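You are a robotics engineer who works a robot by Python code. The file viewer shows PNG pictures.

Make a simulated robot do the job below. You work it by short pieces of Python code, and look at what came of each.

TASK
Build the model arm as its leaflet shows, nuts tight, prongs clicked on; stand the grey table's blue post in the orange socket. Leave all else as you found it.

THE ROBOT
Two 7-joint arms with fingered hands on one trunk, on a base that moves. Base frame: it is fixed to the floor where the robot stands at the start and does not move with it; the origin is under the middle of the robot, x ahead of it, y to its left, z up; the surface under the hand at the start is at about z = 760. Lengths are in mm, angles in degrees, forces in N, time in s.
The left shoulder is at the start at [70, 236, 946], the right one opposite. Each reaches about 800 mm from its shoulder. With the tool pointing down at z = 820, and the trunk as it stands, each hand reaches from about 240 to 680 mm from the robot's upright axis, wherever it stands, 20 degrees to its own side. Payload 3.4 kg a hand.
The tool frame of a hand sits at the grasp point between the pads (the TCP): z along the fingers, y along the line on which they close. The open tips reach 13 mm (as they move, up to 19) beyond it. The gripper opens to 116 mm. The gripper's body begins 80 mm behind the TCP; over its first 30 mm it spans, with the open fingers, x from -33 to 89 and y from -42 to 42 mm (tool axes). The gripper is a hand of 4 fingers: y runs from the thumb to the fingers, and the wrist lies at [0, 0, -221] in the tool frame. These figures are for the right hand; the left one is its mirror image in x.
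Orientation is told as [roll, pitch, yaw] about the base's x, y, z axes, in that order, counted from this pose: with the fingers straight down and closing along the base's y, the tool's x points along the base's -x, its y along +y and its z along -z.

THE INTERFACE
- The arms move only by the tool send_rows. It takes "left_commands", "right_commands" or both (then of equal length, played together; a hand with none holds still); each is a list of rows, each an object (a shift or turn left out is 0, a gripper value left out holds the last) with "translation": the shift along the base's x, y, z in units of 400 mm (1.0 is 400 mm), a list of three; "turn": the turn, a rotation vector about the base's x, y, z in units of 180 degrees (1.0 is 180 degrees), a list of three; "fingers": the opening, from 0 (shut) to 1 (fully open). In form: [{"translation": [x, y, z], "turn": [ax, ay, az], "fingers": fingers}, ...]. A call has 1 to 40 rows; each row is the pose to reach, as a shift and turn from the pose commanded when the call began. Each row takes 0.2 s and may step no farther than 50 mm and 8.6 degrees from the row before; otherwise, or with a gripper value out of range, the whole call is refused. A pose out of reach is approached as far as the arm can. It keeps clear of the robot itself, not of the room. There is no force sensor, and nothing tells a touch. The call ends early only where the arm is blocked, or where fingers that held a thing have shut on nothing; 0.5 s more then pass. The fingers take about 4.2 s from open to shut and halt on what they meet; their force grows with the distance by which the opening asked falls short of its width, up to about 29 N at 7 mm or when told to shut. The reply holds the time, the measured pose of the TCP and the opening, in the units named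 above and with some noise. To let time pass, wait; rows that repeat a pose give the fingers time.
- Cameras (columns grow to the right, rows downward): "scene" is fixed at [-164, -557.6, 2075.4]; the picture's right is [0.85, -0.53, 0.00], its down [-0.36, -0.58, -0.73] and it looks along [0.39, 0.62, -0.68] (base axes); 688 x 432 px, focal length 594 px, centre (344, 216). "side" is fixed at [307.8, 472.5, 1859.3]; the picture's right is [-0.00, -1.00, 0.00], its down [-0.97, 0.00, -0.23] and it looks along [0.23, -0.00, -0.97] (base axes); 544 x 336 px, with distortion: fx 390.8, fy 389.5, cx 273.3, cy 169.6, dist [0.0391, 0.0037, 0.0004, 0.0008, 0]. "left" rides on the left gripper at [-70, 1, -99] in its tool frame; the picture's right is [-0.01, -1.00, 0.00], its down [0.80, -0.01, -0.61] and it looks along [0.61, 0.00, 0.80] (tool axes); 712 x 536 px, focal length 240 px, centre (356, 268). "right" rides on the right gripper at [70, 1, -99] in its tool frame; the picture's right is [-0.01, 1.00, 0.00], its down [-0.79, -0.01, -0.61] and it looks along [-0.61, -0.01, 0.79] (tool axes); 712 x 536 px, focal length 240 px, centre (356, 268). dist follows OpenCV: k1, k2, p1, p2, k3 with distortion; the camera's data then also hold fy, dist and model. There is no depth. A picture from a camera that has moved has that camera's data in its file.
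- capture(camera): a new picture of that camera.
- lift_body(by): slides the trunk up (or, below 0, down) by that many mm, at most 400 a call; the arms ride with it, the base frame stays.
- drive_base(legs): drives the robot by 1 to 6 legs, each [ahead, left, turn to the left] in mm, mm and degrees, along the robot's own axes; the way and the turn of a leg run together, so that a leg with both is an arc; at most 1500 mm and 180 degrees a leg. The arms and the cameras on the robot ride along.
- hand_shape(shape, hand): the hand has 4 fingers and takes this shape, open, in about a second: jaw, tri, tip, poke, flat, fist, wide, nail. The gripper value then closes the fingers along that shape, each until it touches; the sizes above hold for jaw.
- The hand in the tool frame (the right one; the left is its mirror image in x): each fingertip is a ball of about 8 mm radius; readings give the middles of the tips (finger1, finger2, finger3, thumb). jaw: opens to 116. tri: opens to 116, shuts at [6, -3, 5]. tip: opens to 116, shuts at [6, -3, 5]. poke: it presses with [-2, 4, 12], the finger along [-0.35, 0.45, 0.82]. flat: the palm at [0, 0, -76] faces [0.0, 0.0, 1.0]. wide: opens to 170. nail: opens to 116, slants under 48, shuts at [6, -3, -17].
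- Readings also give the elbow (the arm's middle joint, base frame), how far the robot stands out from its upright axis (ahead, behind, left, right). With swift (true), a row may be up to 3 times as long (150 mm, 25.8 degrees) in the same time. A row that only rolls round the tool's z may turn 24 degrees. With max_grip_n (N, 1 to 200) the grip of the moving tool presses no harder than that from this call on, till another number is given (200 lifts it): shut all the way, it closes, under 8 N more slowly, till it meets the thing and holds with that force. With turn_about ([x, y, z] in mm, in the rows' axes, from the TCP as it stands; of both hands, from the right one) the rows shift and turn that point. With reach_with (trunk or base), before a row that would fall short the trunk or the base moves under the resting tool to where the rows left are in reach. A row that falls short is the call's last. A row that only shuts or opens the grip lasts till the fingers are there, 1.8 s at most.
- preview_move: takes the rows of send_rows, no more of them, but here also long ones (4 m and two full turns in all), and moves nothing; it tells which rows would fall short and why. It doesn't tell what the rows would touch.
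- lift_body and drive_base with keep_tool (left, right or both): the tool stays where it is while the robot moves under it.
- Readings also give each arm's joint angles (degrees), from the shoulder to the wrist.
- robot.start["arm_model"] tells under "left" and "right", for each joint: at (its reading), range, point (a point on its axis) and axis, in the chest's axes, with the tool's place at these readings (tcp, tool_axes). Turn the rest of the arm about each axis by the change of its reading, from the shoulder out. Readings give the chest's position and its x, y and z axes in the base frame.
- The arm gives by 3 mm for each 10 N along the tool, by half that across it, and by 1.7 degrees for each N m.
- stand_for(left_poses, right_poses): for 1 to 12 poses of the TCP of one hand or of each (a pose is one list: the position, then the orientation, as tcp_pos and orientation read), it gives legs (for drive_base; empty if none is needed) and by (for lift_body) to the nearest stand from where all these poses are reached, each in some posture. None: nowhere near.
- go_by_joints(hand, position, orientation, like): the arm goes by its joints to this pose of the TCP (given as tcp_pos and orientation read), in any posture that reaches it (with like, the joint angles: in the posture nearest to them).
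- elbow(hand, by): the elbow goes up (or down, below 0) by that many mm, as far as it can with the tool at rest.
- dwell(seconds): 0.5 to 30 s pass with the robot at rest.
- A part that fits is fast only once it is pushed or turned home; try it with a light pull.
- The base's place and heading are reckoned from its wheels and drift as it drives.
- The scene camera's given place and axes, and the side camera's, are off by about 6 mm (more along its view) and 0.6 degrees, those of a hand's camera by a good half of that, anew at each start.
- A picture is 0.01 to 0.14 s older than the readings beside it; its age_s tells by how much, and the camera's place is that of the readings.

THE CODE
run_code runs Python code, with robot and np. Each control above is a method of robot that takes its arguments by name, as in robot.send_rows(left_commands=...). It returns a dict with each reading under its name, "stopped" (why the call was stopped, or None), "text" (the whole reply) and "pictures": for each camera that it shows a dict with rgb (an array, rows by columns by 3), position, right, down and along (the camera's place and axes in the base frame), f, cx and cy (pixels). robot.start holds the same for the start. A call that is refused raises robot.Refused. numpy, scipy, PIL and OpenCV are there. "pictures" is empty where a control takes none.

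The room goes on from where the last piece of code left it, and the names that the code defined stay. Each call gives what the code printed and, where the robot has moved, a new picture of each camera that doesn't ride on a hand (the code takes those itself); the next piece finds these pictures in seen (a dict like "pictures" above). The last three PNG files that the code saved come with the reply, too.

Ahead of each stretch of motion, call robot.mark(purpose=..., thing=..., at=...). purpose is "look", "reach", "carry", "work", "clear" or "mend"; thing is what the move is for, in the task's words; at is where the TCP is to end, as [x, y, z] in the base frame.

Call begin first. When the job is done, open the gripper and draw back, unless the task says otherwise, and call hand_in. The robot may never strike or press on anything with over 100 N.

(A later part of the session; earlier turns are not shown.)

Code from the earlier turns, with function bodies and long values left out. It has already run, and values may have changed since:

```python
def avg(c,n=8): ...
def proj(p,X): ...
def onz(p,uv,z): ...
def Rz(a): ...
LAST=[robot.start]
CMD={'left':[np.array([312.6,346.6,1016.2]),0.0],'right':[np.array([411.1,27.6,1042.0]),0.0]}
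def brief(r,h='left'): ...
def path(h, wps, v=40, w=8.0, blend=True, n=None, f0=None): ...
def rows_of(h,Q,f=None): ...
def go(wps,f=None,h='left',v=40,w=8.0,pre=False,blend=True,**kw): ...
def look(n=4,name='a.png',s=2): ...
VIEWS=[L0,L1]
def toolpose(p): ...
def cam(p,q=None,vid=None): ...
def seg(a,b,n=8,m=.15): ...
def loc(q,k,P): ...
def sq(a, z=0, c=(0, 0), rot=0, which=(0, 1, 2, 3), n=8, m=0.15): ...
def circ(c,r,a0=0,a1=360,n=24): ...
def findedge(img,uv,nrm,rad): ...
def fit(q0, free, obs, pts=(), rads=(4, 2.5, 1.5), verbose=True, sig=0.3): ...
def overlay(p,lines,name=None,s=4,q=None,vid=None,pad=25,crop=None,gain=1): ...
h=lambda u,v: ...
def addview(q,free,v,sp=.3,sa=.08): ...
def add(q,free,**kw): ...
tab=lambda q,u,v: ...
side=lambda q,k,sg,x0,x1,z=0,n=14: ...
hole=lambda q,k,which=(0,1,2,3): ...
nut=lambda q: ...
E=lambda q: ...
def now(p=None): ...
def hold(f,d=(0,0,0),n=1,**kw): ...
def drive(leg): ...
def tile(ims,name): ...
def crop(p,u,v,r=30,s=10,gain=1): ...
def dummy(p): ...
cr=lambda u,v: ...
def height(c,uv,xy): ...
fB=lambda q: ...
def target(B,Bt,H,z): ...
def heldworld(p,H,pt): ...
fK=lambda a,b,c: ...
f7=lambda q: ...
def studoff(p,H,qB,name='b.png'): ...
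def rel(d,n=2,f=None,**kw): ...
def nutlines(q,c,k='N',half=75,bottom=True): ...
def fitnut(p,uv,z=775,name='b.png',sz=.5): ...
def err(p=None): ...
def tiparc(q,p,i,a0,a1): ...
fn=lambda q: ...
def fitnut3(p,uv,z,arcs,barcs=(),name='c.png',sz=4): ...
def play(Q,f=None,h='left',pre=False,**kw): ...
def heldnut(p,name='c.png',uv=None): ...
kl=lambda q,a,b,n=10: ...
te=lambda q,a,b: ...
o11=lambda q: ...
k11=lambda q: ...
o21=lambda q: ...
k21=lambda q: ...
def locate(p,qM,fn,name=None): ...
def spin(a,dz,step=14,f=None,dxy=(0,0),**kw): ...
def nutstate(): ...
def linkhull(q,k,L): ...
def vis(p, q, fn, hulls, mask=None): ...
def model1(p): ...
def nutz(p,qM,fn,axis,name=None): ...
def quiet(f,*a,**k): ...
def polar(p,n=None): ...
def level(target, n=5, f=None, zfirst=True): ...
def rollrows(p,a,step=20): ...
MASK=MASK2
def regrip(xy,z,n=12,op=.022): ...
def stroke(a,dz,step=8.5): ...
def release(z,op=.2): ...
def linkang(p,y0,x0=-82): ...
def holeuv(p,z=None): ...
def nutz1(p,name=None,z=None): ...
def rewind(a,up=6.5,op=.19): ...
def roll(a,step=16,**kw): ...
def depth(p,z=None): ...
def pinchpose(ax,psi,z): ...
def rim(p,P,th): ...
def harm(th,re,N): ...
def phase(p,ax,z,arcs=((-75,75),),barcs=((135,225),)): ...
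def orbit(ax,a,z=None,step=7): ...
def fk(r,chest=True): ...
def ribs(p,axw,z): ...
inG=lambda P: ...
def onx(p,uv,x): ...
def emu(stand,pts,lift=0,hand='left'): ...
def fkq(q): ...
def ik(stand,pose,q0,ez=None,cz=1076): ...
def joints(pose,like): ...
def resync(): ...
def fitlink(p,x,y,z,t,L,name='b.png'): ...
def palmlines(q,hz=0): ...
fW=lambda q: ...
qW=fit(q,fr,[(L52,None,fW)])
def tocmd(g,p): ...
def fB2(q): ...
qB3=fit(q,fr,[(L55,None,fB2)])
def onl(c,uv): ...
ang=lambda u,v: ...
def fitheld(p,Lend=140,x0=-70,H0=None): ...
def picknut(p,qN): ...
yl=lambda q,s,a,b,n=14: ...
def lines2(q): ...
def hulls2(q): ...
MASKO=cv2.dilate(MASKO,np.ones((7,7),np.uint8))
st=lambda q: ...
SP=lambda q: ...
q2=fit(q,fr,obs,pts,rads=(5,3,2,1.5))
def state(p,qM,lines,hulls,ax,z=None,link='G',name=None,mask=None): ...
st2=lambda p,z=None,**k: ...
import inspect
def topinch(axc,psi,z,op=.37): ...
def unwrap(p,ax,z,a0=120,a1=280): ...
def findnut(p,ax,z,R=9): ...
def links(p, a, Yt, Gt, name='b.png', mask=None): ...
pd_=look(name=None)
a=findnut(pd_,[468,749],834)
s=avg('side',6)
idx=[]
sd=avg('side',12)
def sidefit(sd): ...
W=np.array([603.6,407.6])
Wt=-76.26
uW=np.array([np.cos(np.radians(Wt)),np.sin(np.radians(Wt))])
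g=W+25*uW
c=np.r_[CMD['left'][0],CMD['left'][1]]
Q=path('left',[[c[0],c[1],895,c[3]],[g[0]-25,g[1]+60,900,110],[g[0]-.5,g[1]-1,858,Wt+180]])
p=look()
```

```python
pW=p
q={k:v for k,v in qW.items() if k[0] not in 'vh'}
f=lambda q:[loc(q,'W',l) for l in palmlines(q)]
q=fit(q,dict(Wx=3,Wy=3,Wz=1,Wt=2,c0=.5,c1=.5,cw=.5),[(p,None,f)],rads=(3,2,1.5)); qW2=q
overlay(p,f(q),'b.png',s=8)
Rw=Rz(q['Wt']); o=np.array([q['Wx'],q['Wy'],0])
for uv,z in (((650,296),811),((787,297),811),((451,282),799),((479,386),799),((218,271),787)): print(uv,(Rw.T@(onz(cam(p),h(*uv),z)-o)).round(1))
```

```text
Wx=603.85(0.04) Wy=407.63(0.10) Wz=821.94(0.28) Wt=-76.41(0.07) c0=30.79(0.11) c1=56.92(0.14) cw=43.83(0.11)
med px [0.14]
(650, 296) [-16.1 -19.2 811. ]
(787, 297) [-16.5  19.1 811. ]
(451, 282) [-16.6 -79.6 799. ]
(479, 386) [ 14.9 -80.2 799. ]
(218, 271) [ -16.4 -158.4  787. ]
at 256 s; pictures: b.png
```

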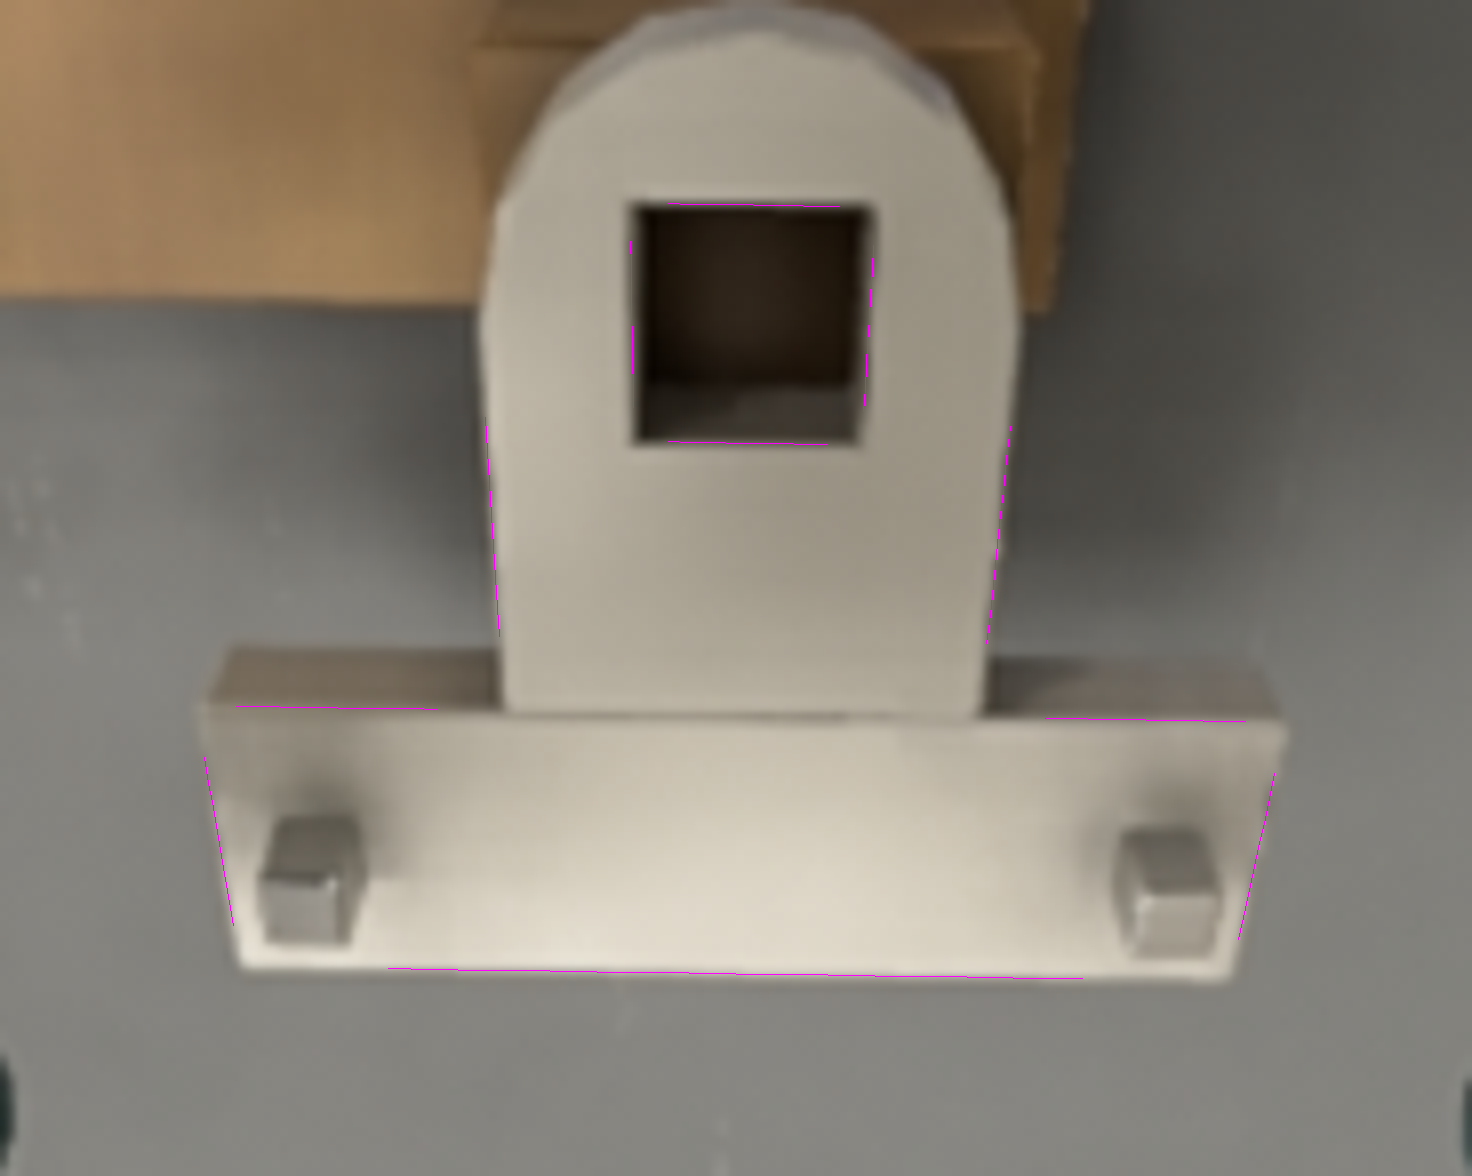

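```python
q=qW2; uW=np.array([np.cos(np.radians(q['Wt'])),np.sin(np.radians(q['Wt']))]); g=np.r_[np.array([q['Wx'],q['Wy']])+25.5*uW,821.2,q['Wt']+180]
gc=tocmd(g,pW); print(g,gc)
Q=path('left',[gc],v=16); play(np.r_[Q,[gc]],f=[.9]*(len(Q)-1)+[.86,.24],max_grip_n=200,pre=True)
print(LAST[-1]['left_fingertips']); e=err(); p=look()
```

```text
[609.84009358 382.8390503  821.2        103.58535041] [608.63180832 383.7140935  820.79818117 103.53728555]
t 258.7 stop None | tcp [609.2, 384.1, 821.4] ori [0.2, -0.1, 103.8] w 52.9 | q [-28.2, 115.7, 11.9, 118.4, -77.4, 63.7, 50.7] elb [369.5, 526.7, 1170.3] chest z 1077.2
[[-18.9, 23.6, 4.2], [18.3, 50.2, 5.7], [19.3, -48.7, 6.0], [-19.1, -22.6, 2.7]]
actual [609.35 384.18 821.9 ] [  0.13  -0.07 103.88] actual-cmd [0.72 0.47 1.11 0.34]
at 259 s; pictures: scene, side, a.png
```

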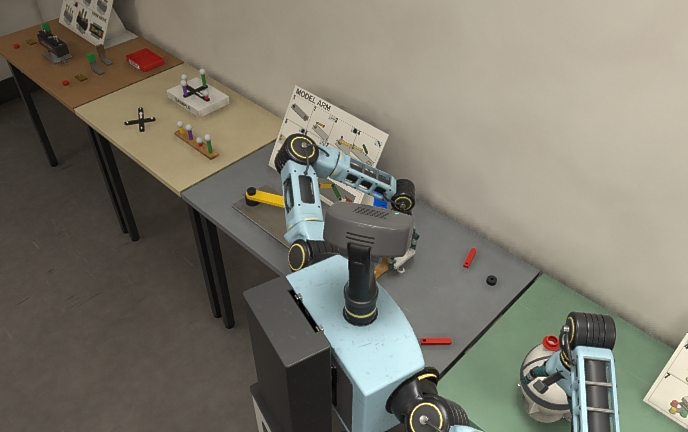

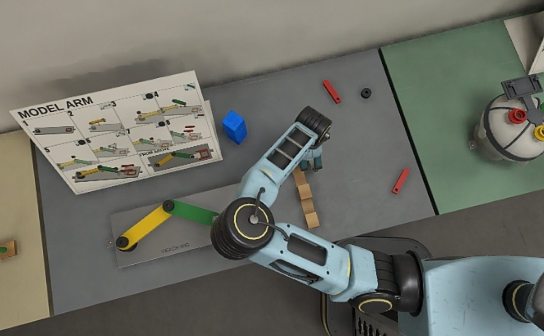

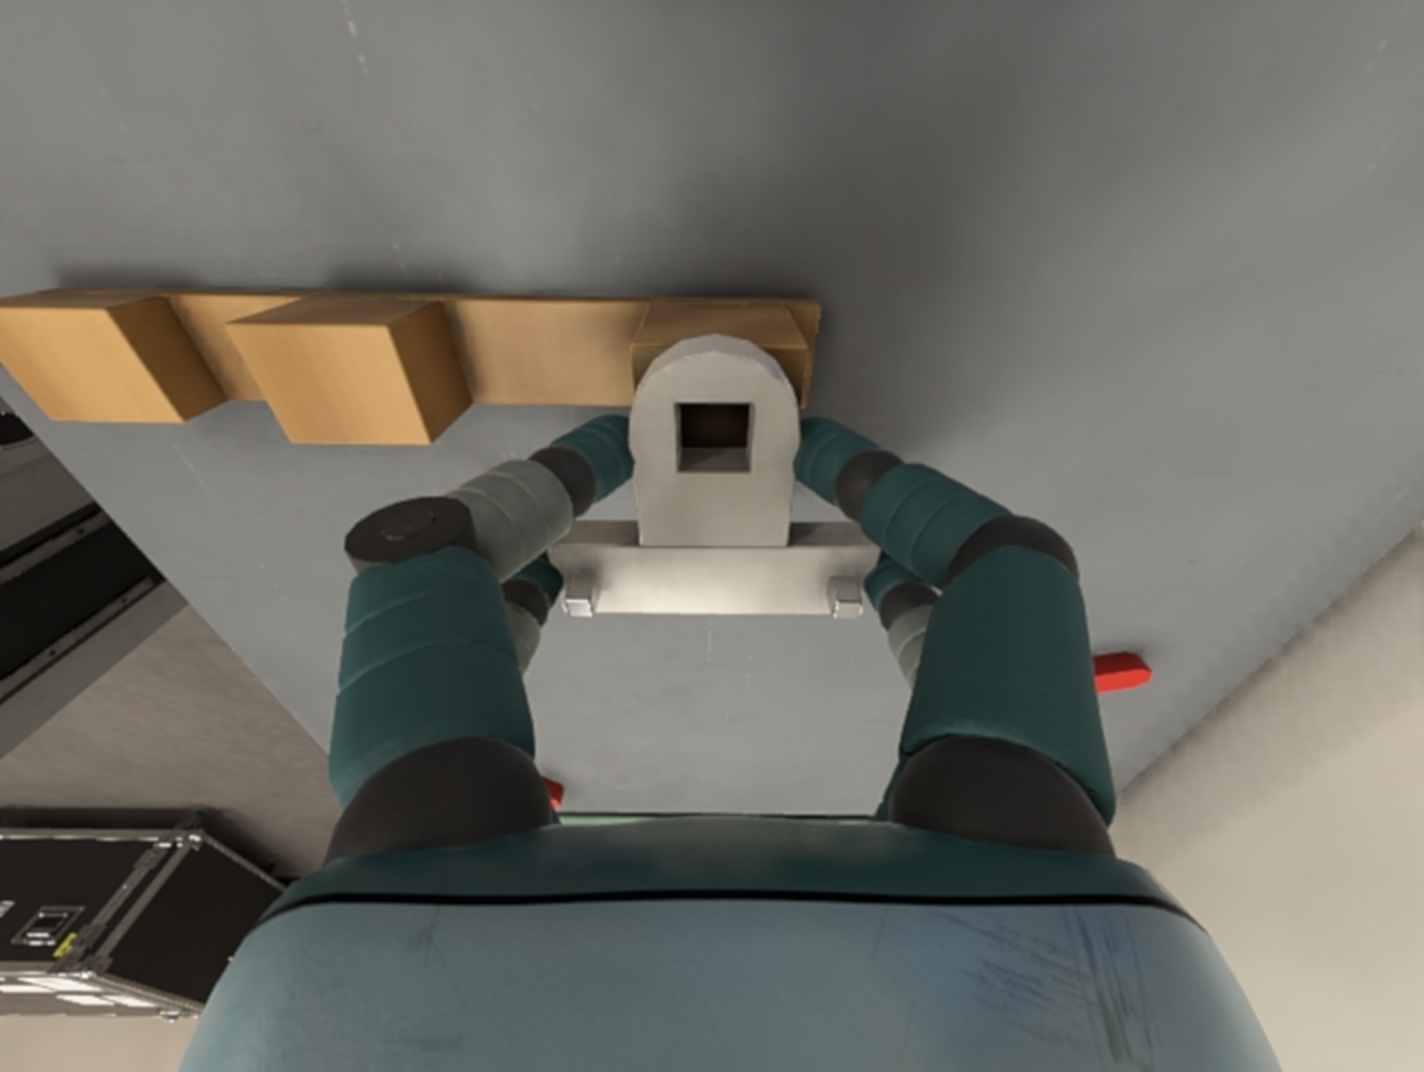

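```python
c=np.r_[CMD['left'][0],CMD['left'][1]]
B3=np.array([429.5,625.0]); g=B3+(25+32)*uW
robot.mark(purpose="carry",thing="white palm",at=[435.4,600.7,831])
Q=path('left',[[c[0],c[1],c[2]+8,c[3]]],v=8)[:-1]
Q2=path('left',[[c[0],c[1],915,c[3]],[g[0]+22,g[1]-32,912,103.3],[g[0]-.7,g[1]-.8,878,103.2]],v=36)
print(Q2.round())
play(np.r_[[c+[0,0,3,0]],Q2],pre=True); print(LAST[-1]['left_fingertips']); e=err(); p=look()
```

```text
[[609. 384. 835. 104.]
 [609. 384. 864. 104.]
 [604. 389. 898. 104.]
 [583. 411. 914. 103.]
 [558. 437. 914. 103.]
 [534. 464. 913. 103.]
 [510. 490. 913. 103.]
 [485. 516. 912. 103.]
 [462. 542. 904. 103.]
 [448. 560. 887. 103.]
 [442. 569. 878. 103.]]
t 261.9 stop None | tcp [440.2, 569.1, 877.2] ori [0.1, 0.0, 103.4] w 53.0 | q [45.5, 136.5, -65.9, 122.9, -67.8, 66.4, 4.3] elb [165.7, 498.3, 1213.5] chest z 1077.5
[[-18.9, 23.6, 4.2], [18.3, 50.2, 5.7], [19.3, -48.7, 6.0], [-19.1, -22.6, 2.7]]
actual [441.3  569.19 876.45] [  0.15  -0.   103.3 ] actual-cmd [-0.88  0.39 -1.55  0.1 ]
at 262 s; pictures: scene, side, a.png
```

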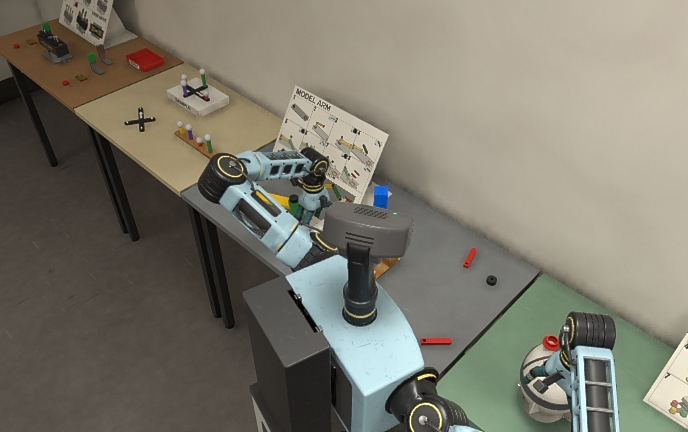

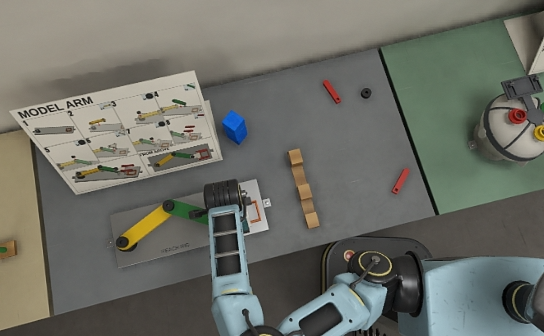

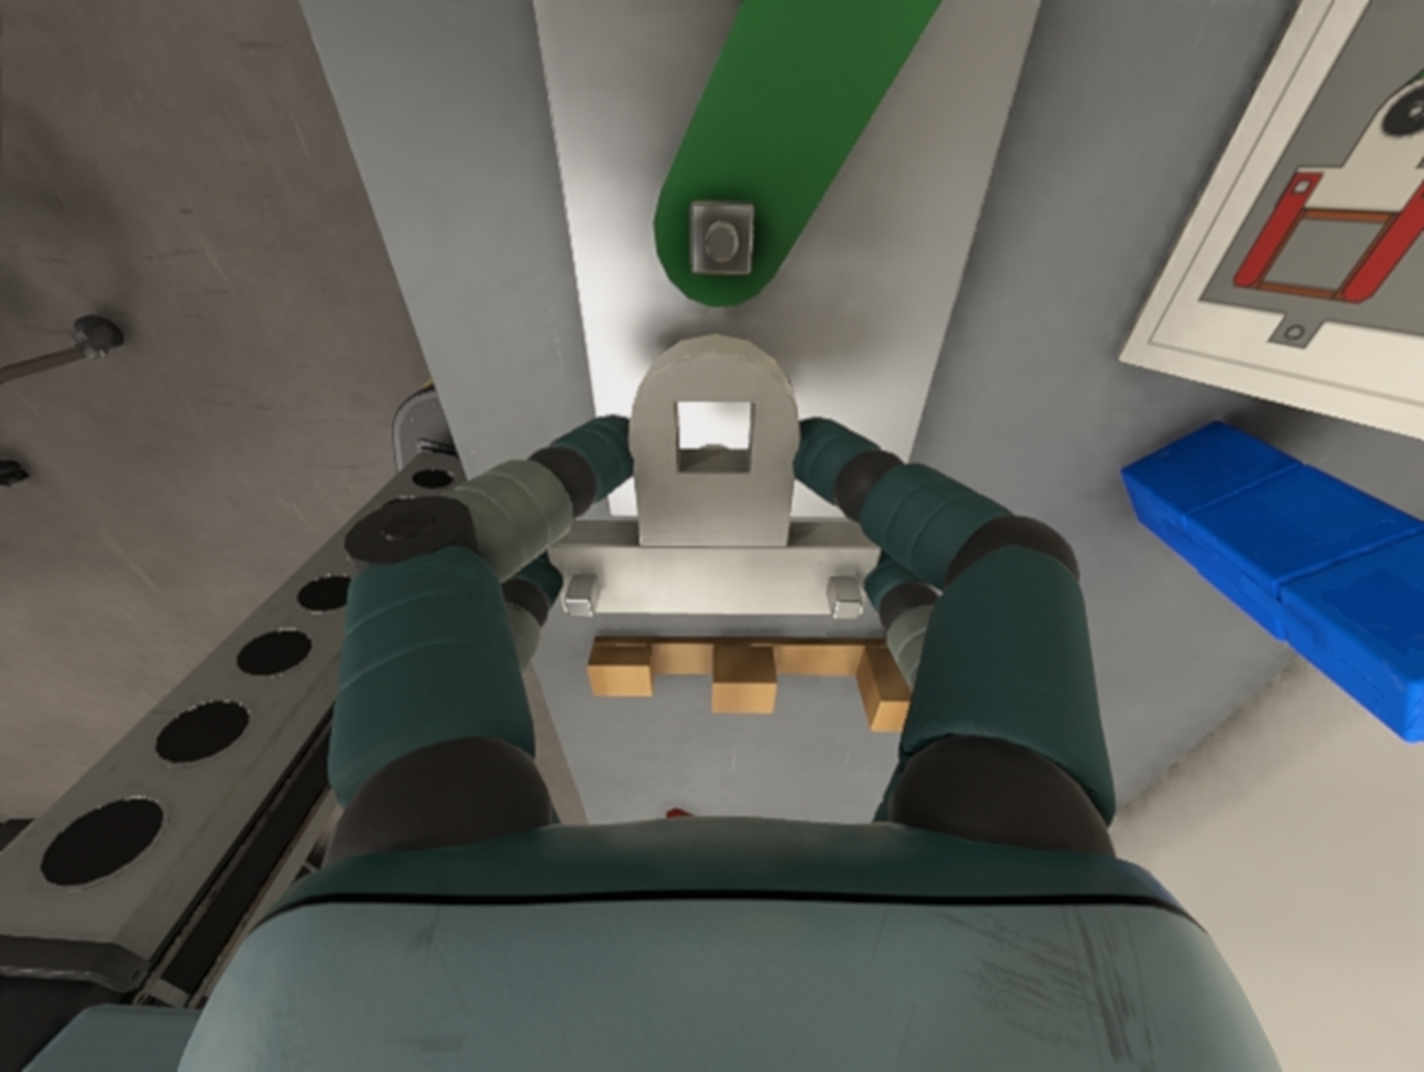

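```python
pB=p
print({k:round(float(v),2) for k,v in qB3.items() if k[0] not in 'v'})
def fitpalmheld(p,name='c.png'):
    q={k:qW2[k] for k in ('a','b','th','c0','c1','cw')}; fr={}; add(q,fr,Hx=(-24.5,4),Hy=(0,3),Hz=(.5,2),Ht=(0,2),Hp=(0,1.5),Hr=(0,1))
    d=dummy(p); f=lambda q:[loc(q,'H',l) for l in sq(q['a'])+[seg([q['c1'],-33,0],[q['c1'],33,0],16)]+[seg([q['c0'],s*21,0],[q['c0'],s*42,0]) for s in (1,-1)]+[seg([8,s*q['b'],0],[30,s*q['b'],0]) for s in (1,-1)]+[seg([32,s*q['cw'],0],[44,s*q['cw'],0]) for s in (1,-1)]]
    q=fit(q,fr,[(d,None,f)],rads=(3,2,1.3))
    if name: overlay(d,f(q),name,s=6)
    return q
H=fitpalmheld(p)
P=onz(cam(p),h(722,238),831); q=dict(b=19.07,sr=3.07,sh=11.); fr={}; add(q,fr,Bx=(P[0],4),By=(P[1],4),Bz=(831,1),Bt=(-76.7,2),ba=(7.95,.15),Gt=(-106.8,2))
gq=lambda q:dict(q,Gx=q['Bx'],Gy=q['By'],Gz=q['Bz']-11)
f=lambda q:[loc(q,'B',l) for l in sq(q['ba'])]+[side(gq(q),'G',s,-3,-45) for s in (1,-1)]
q=fit(q,fr,[(p,None,f)],rads=(3,2,1.3)); qB4=q; overlay(p,f(q)+[loc(q,'B',circ([0,0,11],3.07))],'b.png',s=7,pad=20)
qk={k:q2[k] for k in ('Kx','Ky','Kz','Kt','Kw')}; f=lambda q:[kl(q,[0,-240],[0,-360],30),kl(q,[-q['Kw'],-240],[-q['Kw'],-350],30)]
qk=fit(qk,dict(Kx=3,Kt=1,Kw=1),[(p,None,f)],rads=(3,2,1.3))
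```

```text
{'b': 19.07, 'bh': 11.3, 'Bx': 466.4, 'By': 749.5, 'Bz': 819.0, 'Bt': -105.88, 's': 7.77, 'sh': 10.5, 'sr': 2.98, 'Yt': -51.7}
Hx=-24.35(0.09) Hy=-0.53(0.05) Hz=2.62(0.18) Ht=-0.11(0.09) Hp=0.75(0.15) Hr=0.04(0.12)
med px [0.24]
Bx=429.81(0.04) By=624.76(0.05) Bz=828.55(0.25) Bt=-77.25(0.52) ba=8.13(0.03) Gt=-106.85(0.10)
med px [0.12]
Kx=452.52(0.29) Kt=13.54(0.05) Kw=151.08(0.07)
med px [0.14]
at 262 s; pictures: c.png, b.png
```

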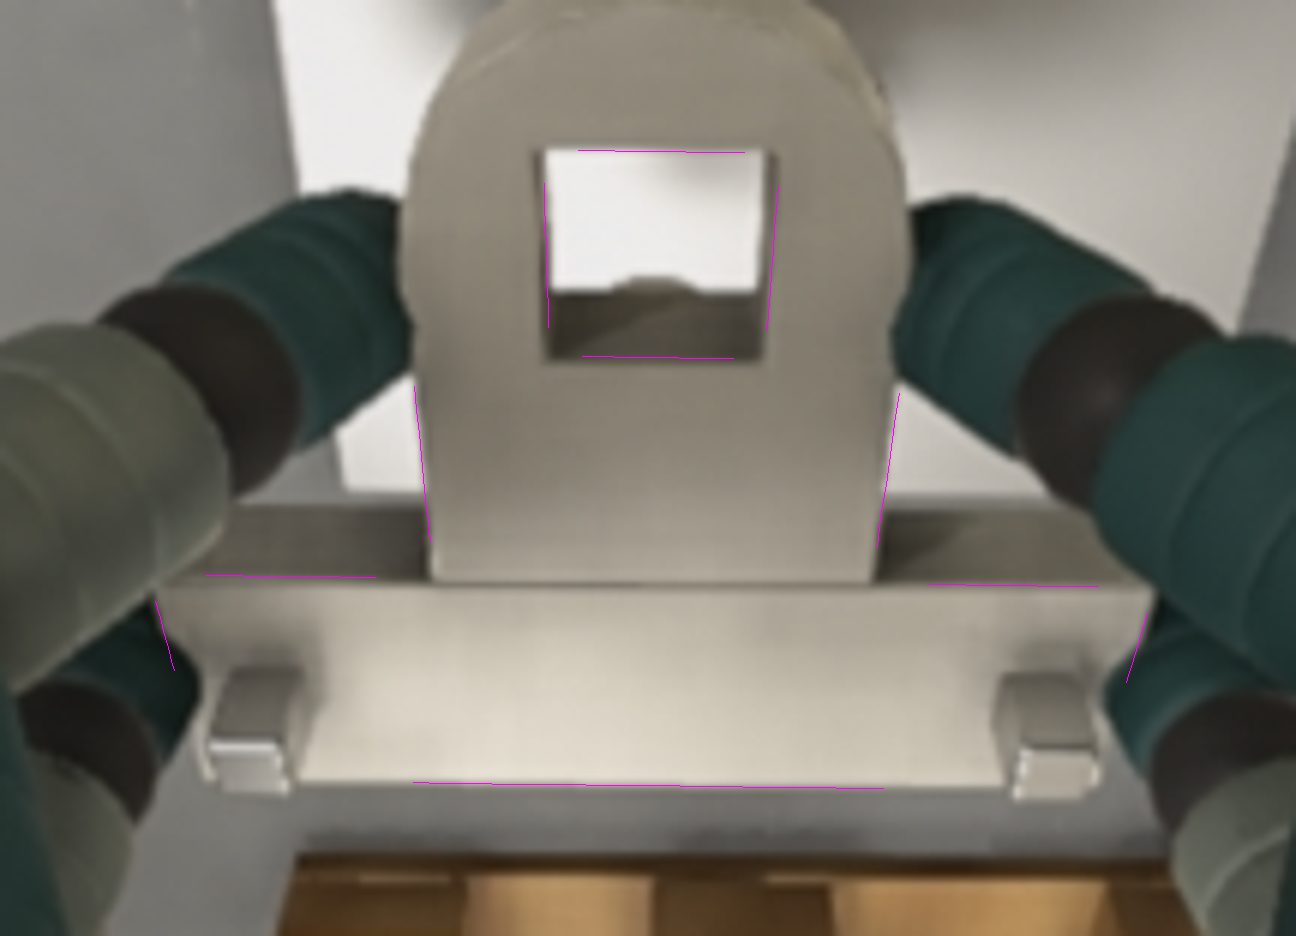

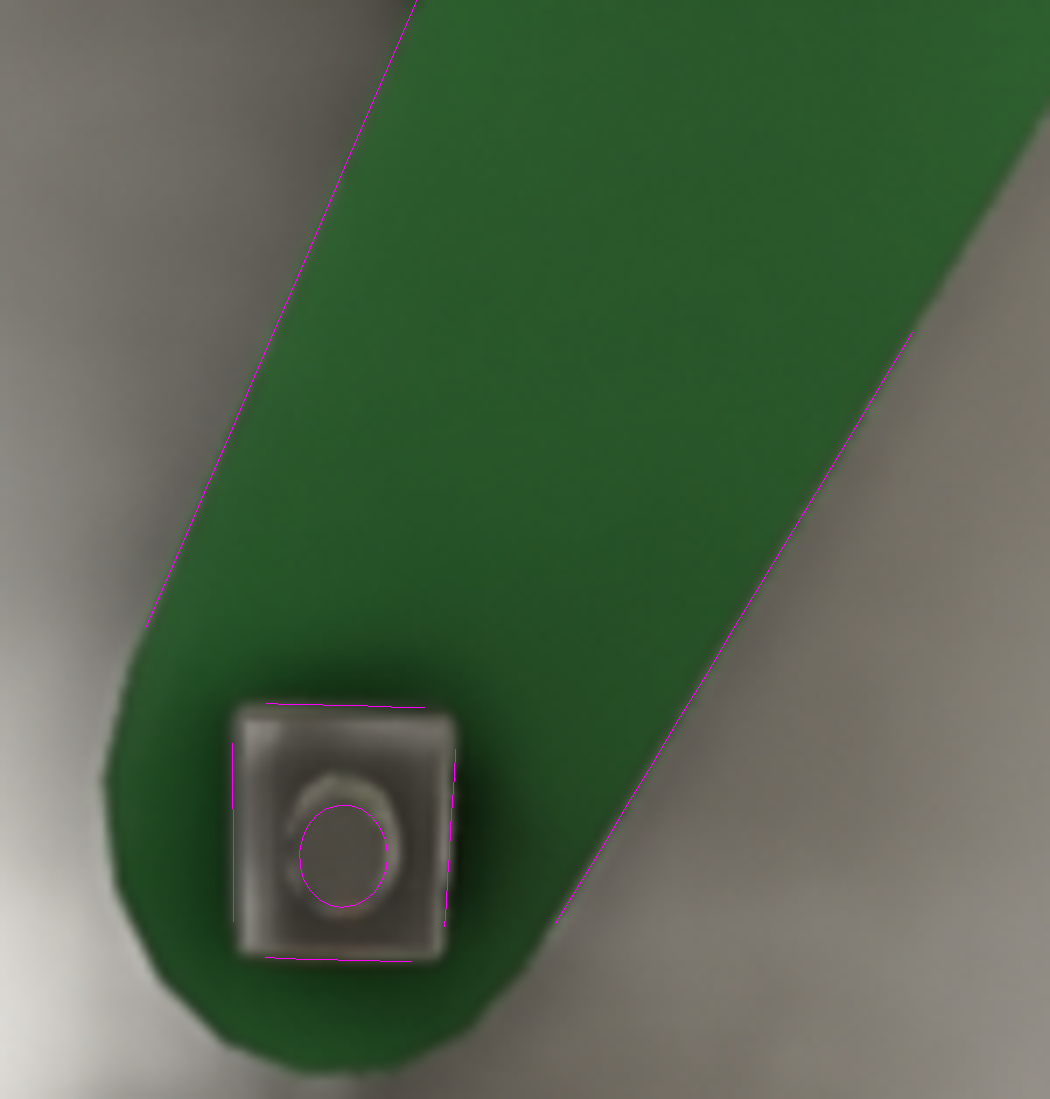

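```python
H=fitpalmheld(VIEWS[-2]); H['th']=11.5
print('palm top at rest by held fit',heldworld(VIEWS[-2],H,[0,0,0]))
z=830.5+5+11.5-H['Hz']
g=target([429.8,624.76],-76.6,H,z); gc=tocmd(g,pB); print(g,gc)
assert abs(H['Hx']+24.3)<1.5 and abs(H['Hy'])<1.5
Q=path('left',[[gc[0],gc[1],866,gc[3]],gc],v=14,blend=True); print(Q.round(1))
play(Q,pre=True); e=err(); p=look()
tile([crop(p,357,215,45,12,1.3)],'b.png')
```

```text
Hx=-24.46(0.08) Hy=-0.86(0.04) Hz=3.18(0.17) Ht=0.38(0.08) Hp=1.34(0.14) Hr=0.09(0.12)
med px [0.24]
palm top at rest by held fit [602.80443942 407.80135117 825.62676499]
[436.1479845  601.12470676 843.81504142 103.02260768] [435.92734088 600.64916046 845.36743211 102.91873227]
[[441.3 573.2 876.3 103.2]
 [439.6 582.  873.  103.1]
 [437.5 592.7 868.4 103. ]
 [436.  600.3 859.6 102.9]
 [435.9 600.6 850.1 102.9]
 [435.9 600.6 845.4 102.9]]
t 263.5 stop None | tcp [436.9, 601.4, 845.7] ori [0.0, -0.3, 102.8] w 52.8 | q [44.6, 132.9, -71.9, 117.1, -70.1, 62.0, -0.6] elb [177.5, 510.5, 1200.2] chest z 1077.5
actual [436.69 600.57 846.67] [  0.02  -0.29 102.76] actual-cmd [ 0.76 -0.08  1.31 -0.15]
at 264 s; pictures: scene, side, c.png, a.png, b.png
```

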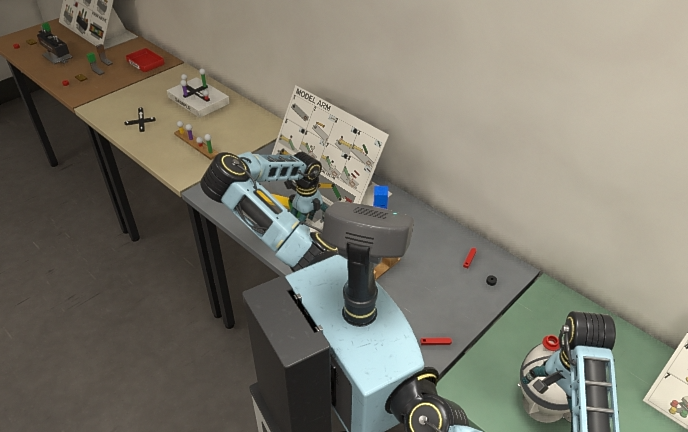

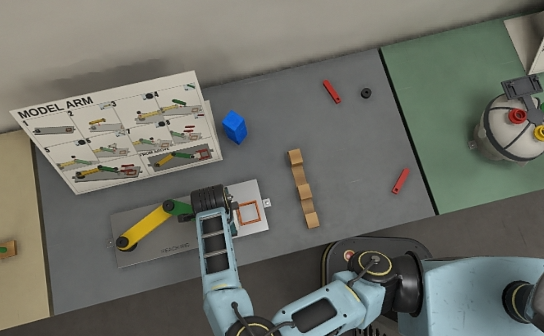

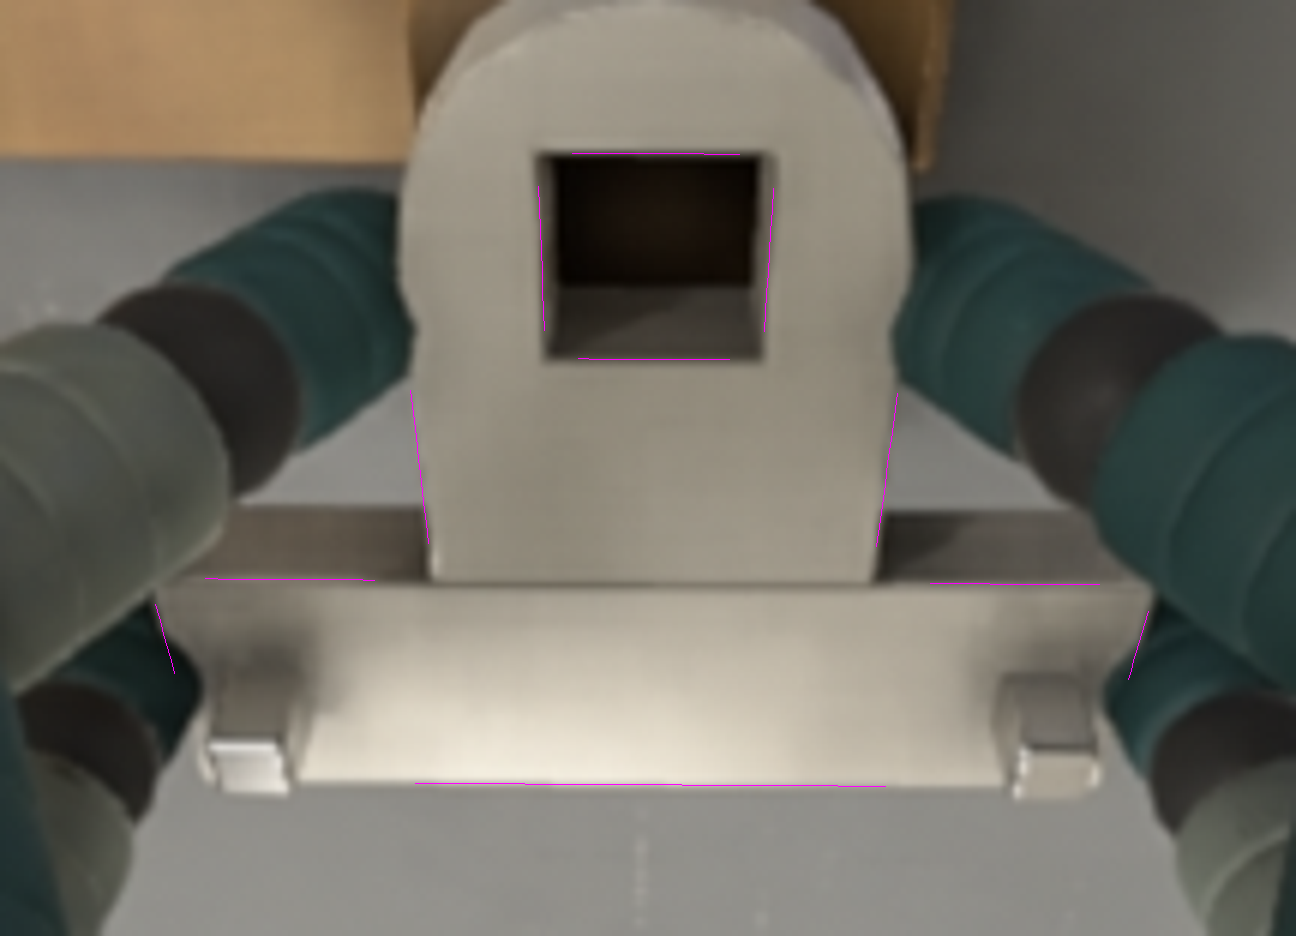

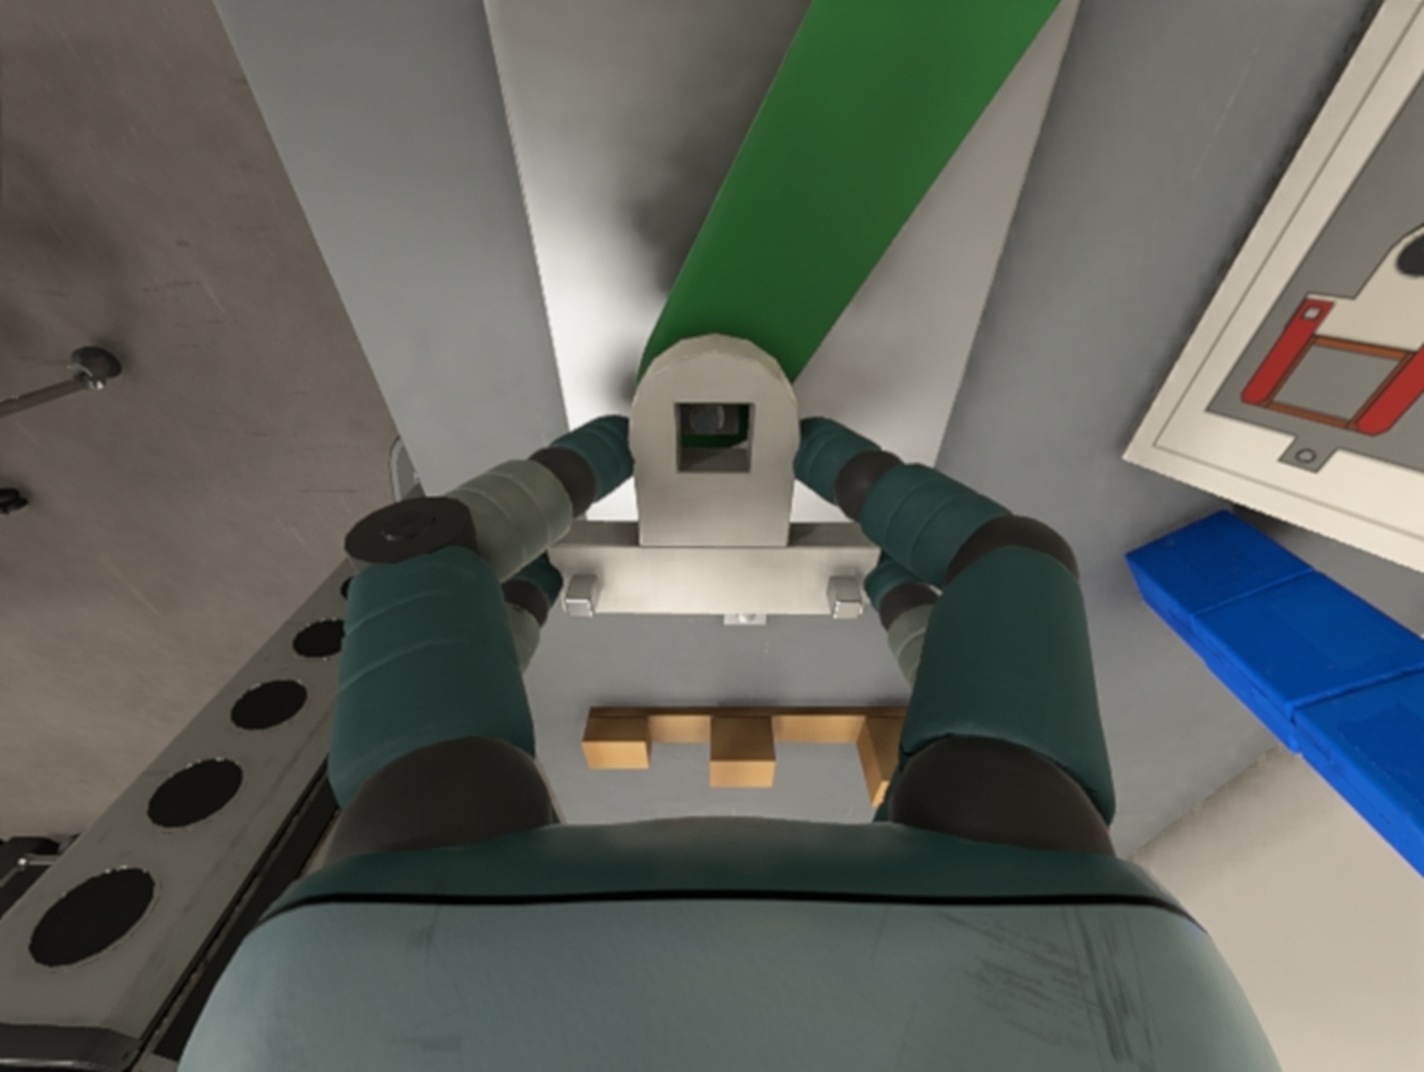

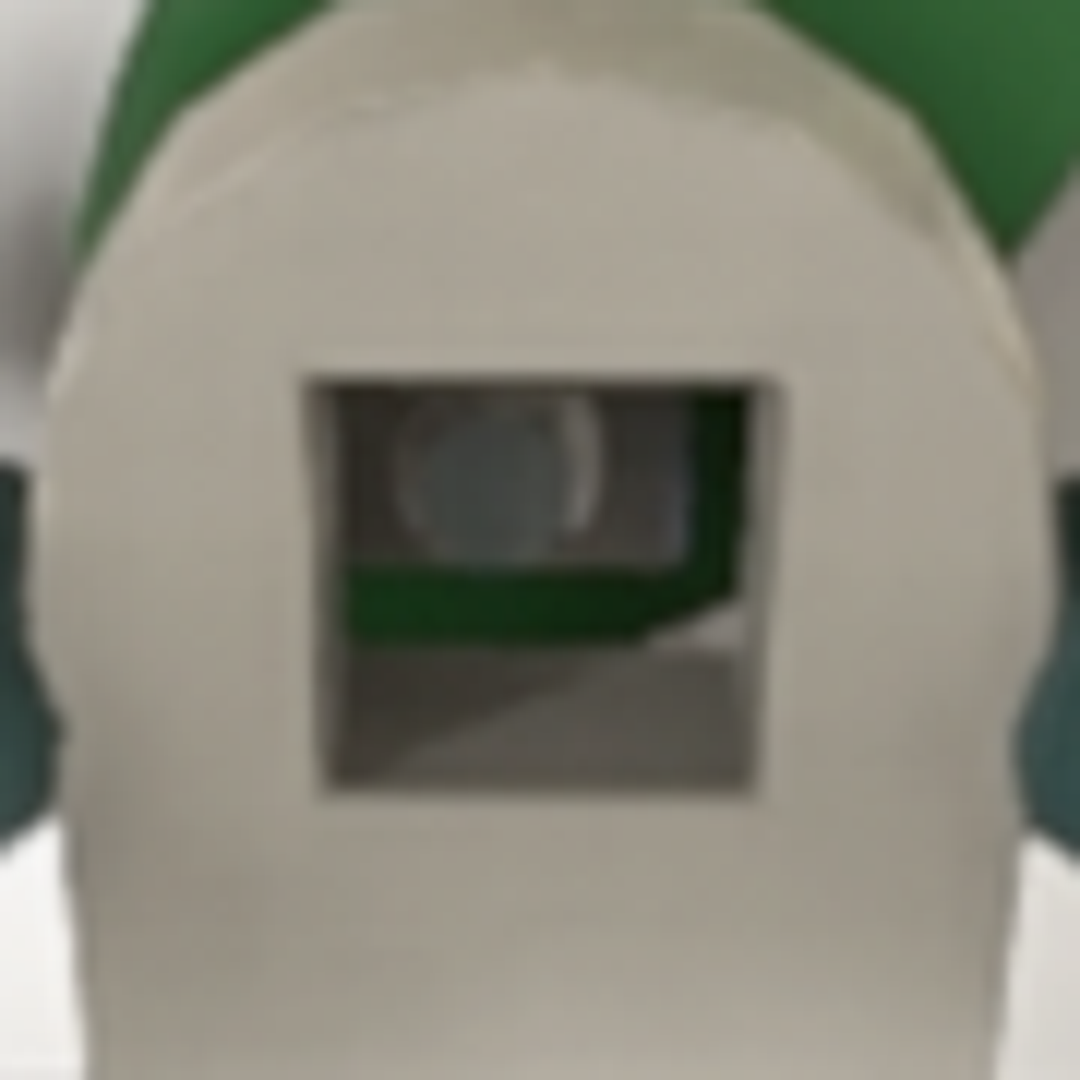

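```python
def bossoff(p,H,B0,name='b.png'):
    q=dict(b=19.07,sr=3.07); fr={}; add(q,fr,Bx=(B0[0],4),By=(B0[1],4),Bz=(B0[2],1.5),ba=(7.95,.1),Gt=(-106.85,1),sh=(10.8,.5),bh=(11.2,.3))
    gq=lambda q:dict(q,Gx=q['Bx'],Gy=q['By'],Gz=q['Bz']-q['bh'],Bt=q['Gt']+30)
    f=lambda q:[loc(gq(q),'B',l) for l in [seg([q['ba'],-5,0],[q['ba'],-1.5,0],4),seg([q['ba'],2.5,0],[q['ba'],7.5,0],6),seg([1.5,q['ba'],0],[7.5,q['ba'],0],6)]]+[side(gq(q),'G',1,-12,-85),side(gq(q),'G',-1,-20,-85)]
    q=fit(q,fr,[(p,None,f)],rads=(2.5,2,1.3))
    overlay(p,f(q)[:3]+[loc(gq(q),'B',circ([0,0,q['sh']],3.07))]+[np.array([heldworld(p,H,x) for x in l]) for l in sq(8.34)+sq(8.34,z=-H['th'])],name,s=16,pad=12,gain=1.6)
    hb=heldworld(p,H,[0,0,-H['th']]); d=np.array([q['Bx'],q['By'],q['Bz']])-hb; print('hole bottom',hb.round(2),'boss-hole',d.round(2)); return d,q
H['th']=12
d,q=bossoff(p,H,[428.6,624.2,830])
```

```text
Bx=428.31(0.06) By=625.15(0.13) Bz=833.36(0.30) ba=7.81(0.07) Gt=-107.12(0.08) sh=10.80(0.50) bh=10.80(0.27)
med px [0.1]
hole bottom [430.17 623.73 838.96] boss-hole [-1.87  1.42 -5.6 ]
at 264 s; pictures: b.png
```

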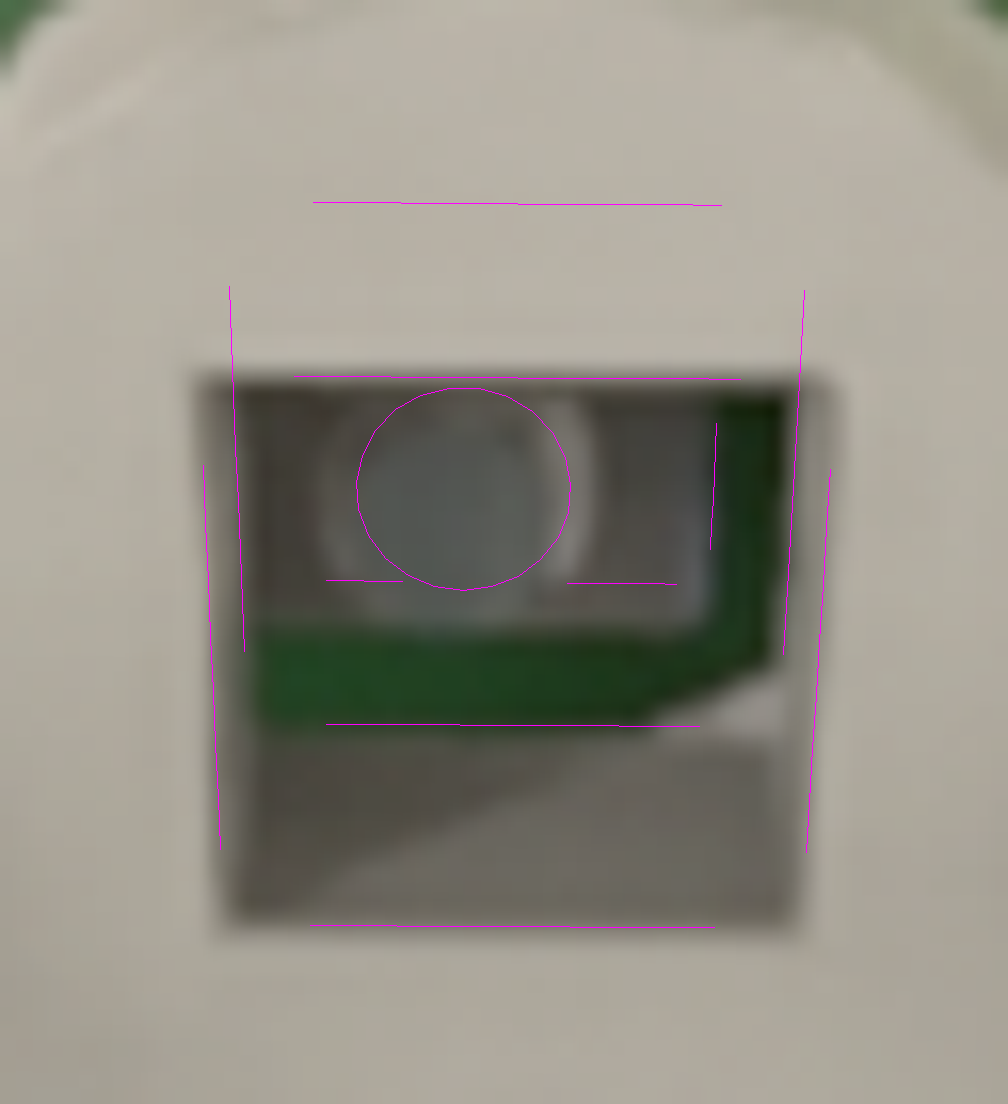

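```python
c=cam(p); u0,v0=357-45,215-45
for z in (830,831,832,833):
    P=onz(c,(u0+692/12,v0+566/12),z); B=P-Rz(-77)@[7.9,7.9,0]; S=onz(c,(u0+492/12,v0+476/12),z+10.8); print(z,B.round(2),S.round(2))
P=onz(c,(u0+692/12,v0+566/12),832); B=P-Rz(-77)@[7.9,7.9,0]
d,q=bossoff(p,H,B)
gq=dict(q,Gx=q['Bx'],Gy=q['By'],Gz=q['Bz']-q['bh']); overlay(p,[side(gq,'G',1,-12,-85),side(gq,'G',-1,-20,-85)],'c.png',s=6)
```

```text
830 [429.31 622.32 830.  ] [428.27 623.11 840.8 ]
831 [429.14 622.77 831.  ] [428.18 623.54 841.8 ]
832 [428.97 623.22 832.  ] [428.1  623.98 842.8 ]
833 [428.8  623.67 833.  ] [428.01 624.41 843.8 ]
Bx=428.53(0.07) By=623.18(0.14) Bz=832.05(0.32) ba=8.03(0.07) Gt=-106.94(0.08) sh=10.80(0.50) bh=11.35(0.27)
med px [0.08]
hole bottom [430.17 623.73 838.96] boss-hole [-1.64 -0.54 -6.91]
at 264 s; pictures: b.png, c.png
```

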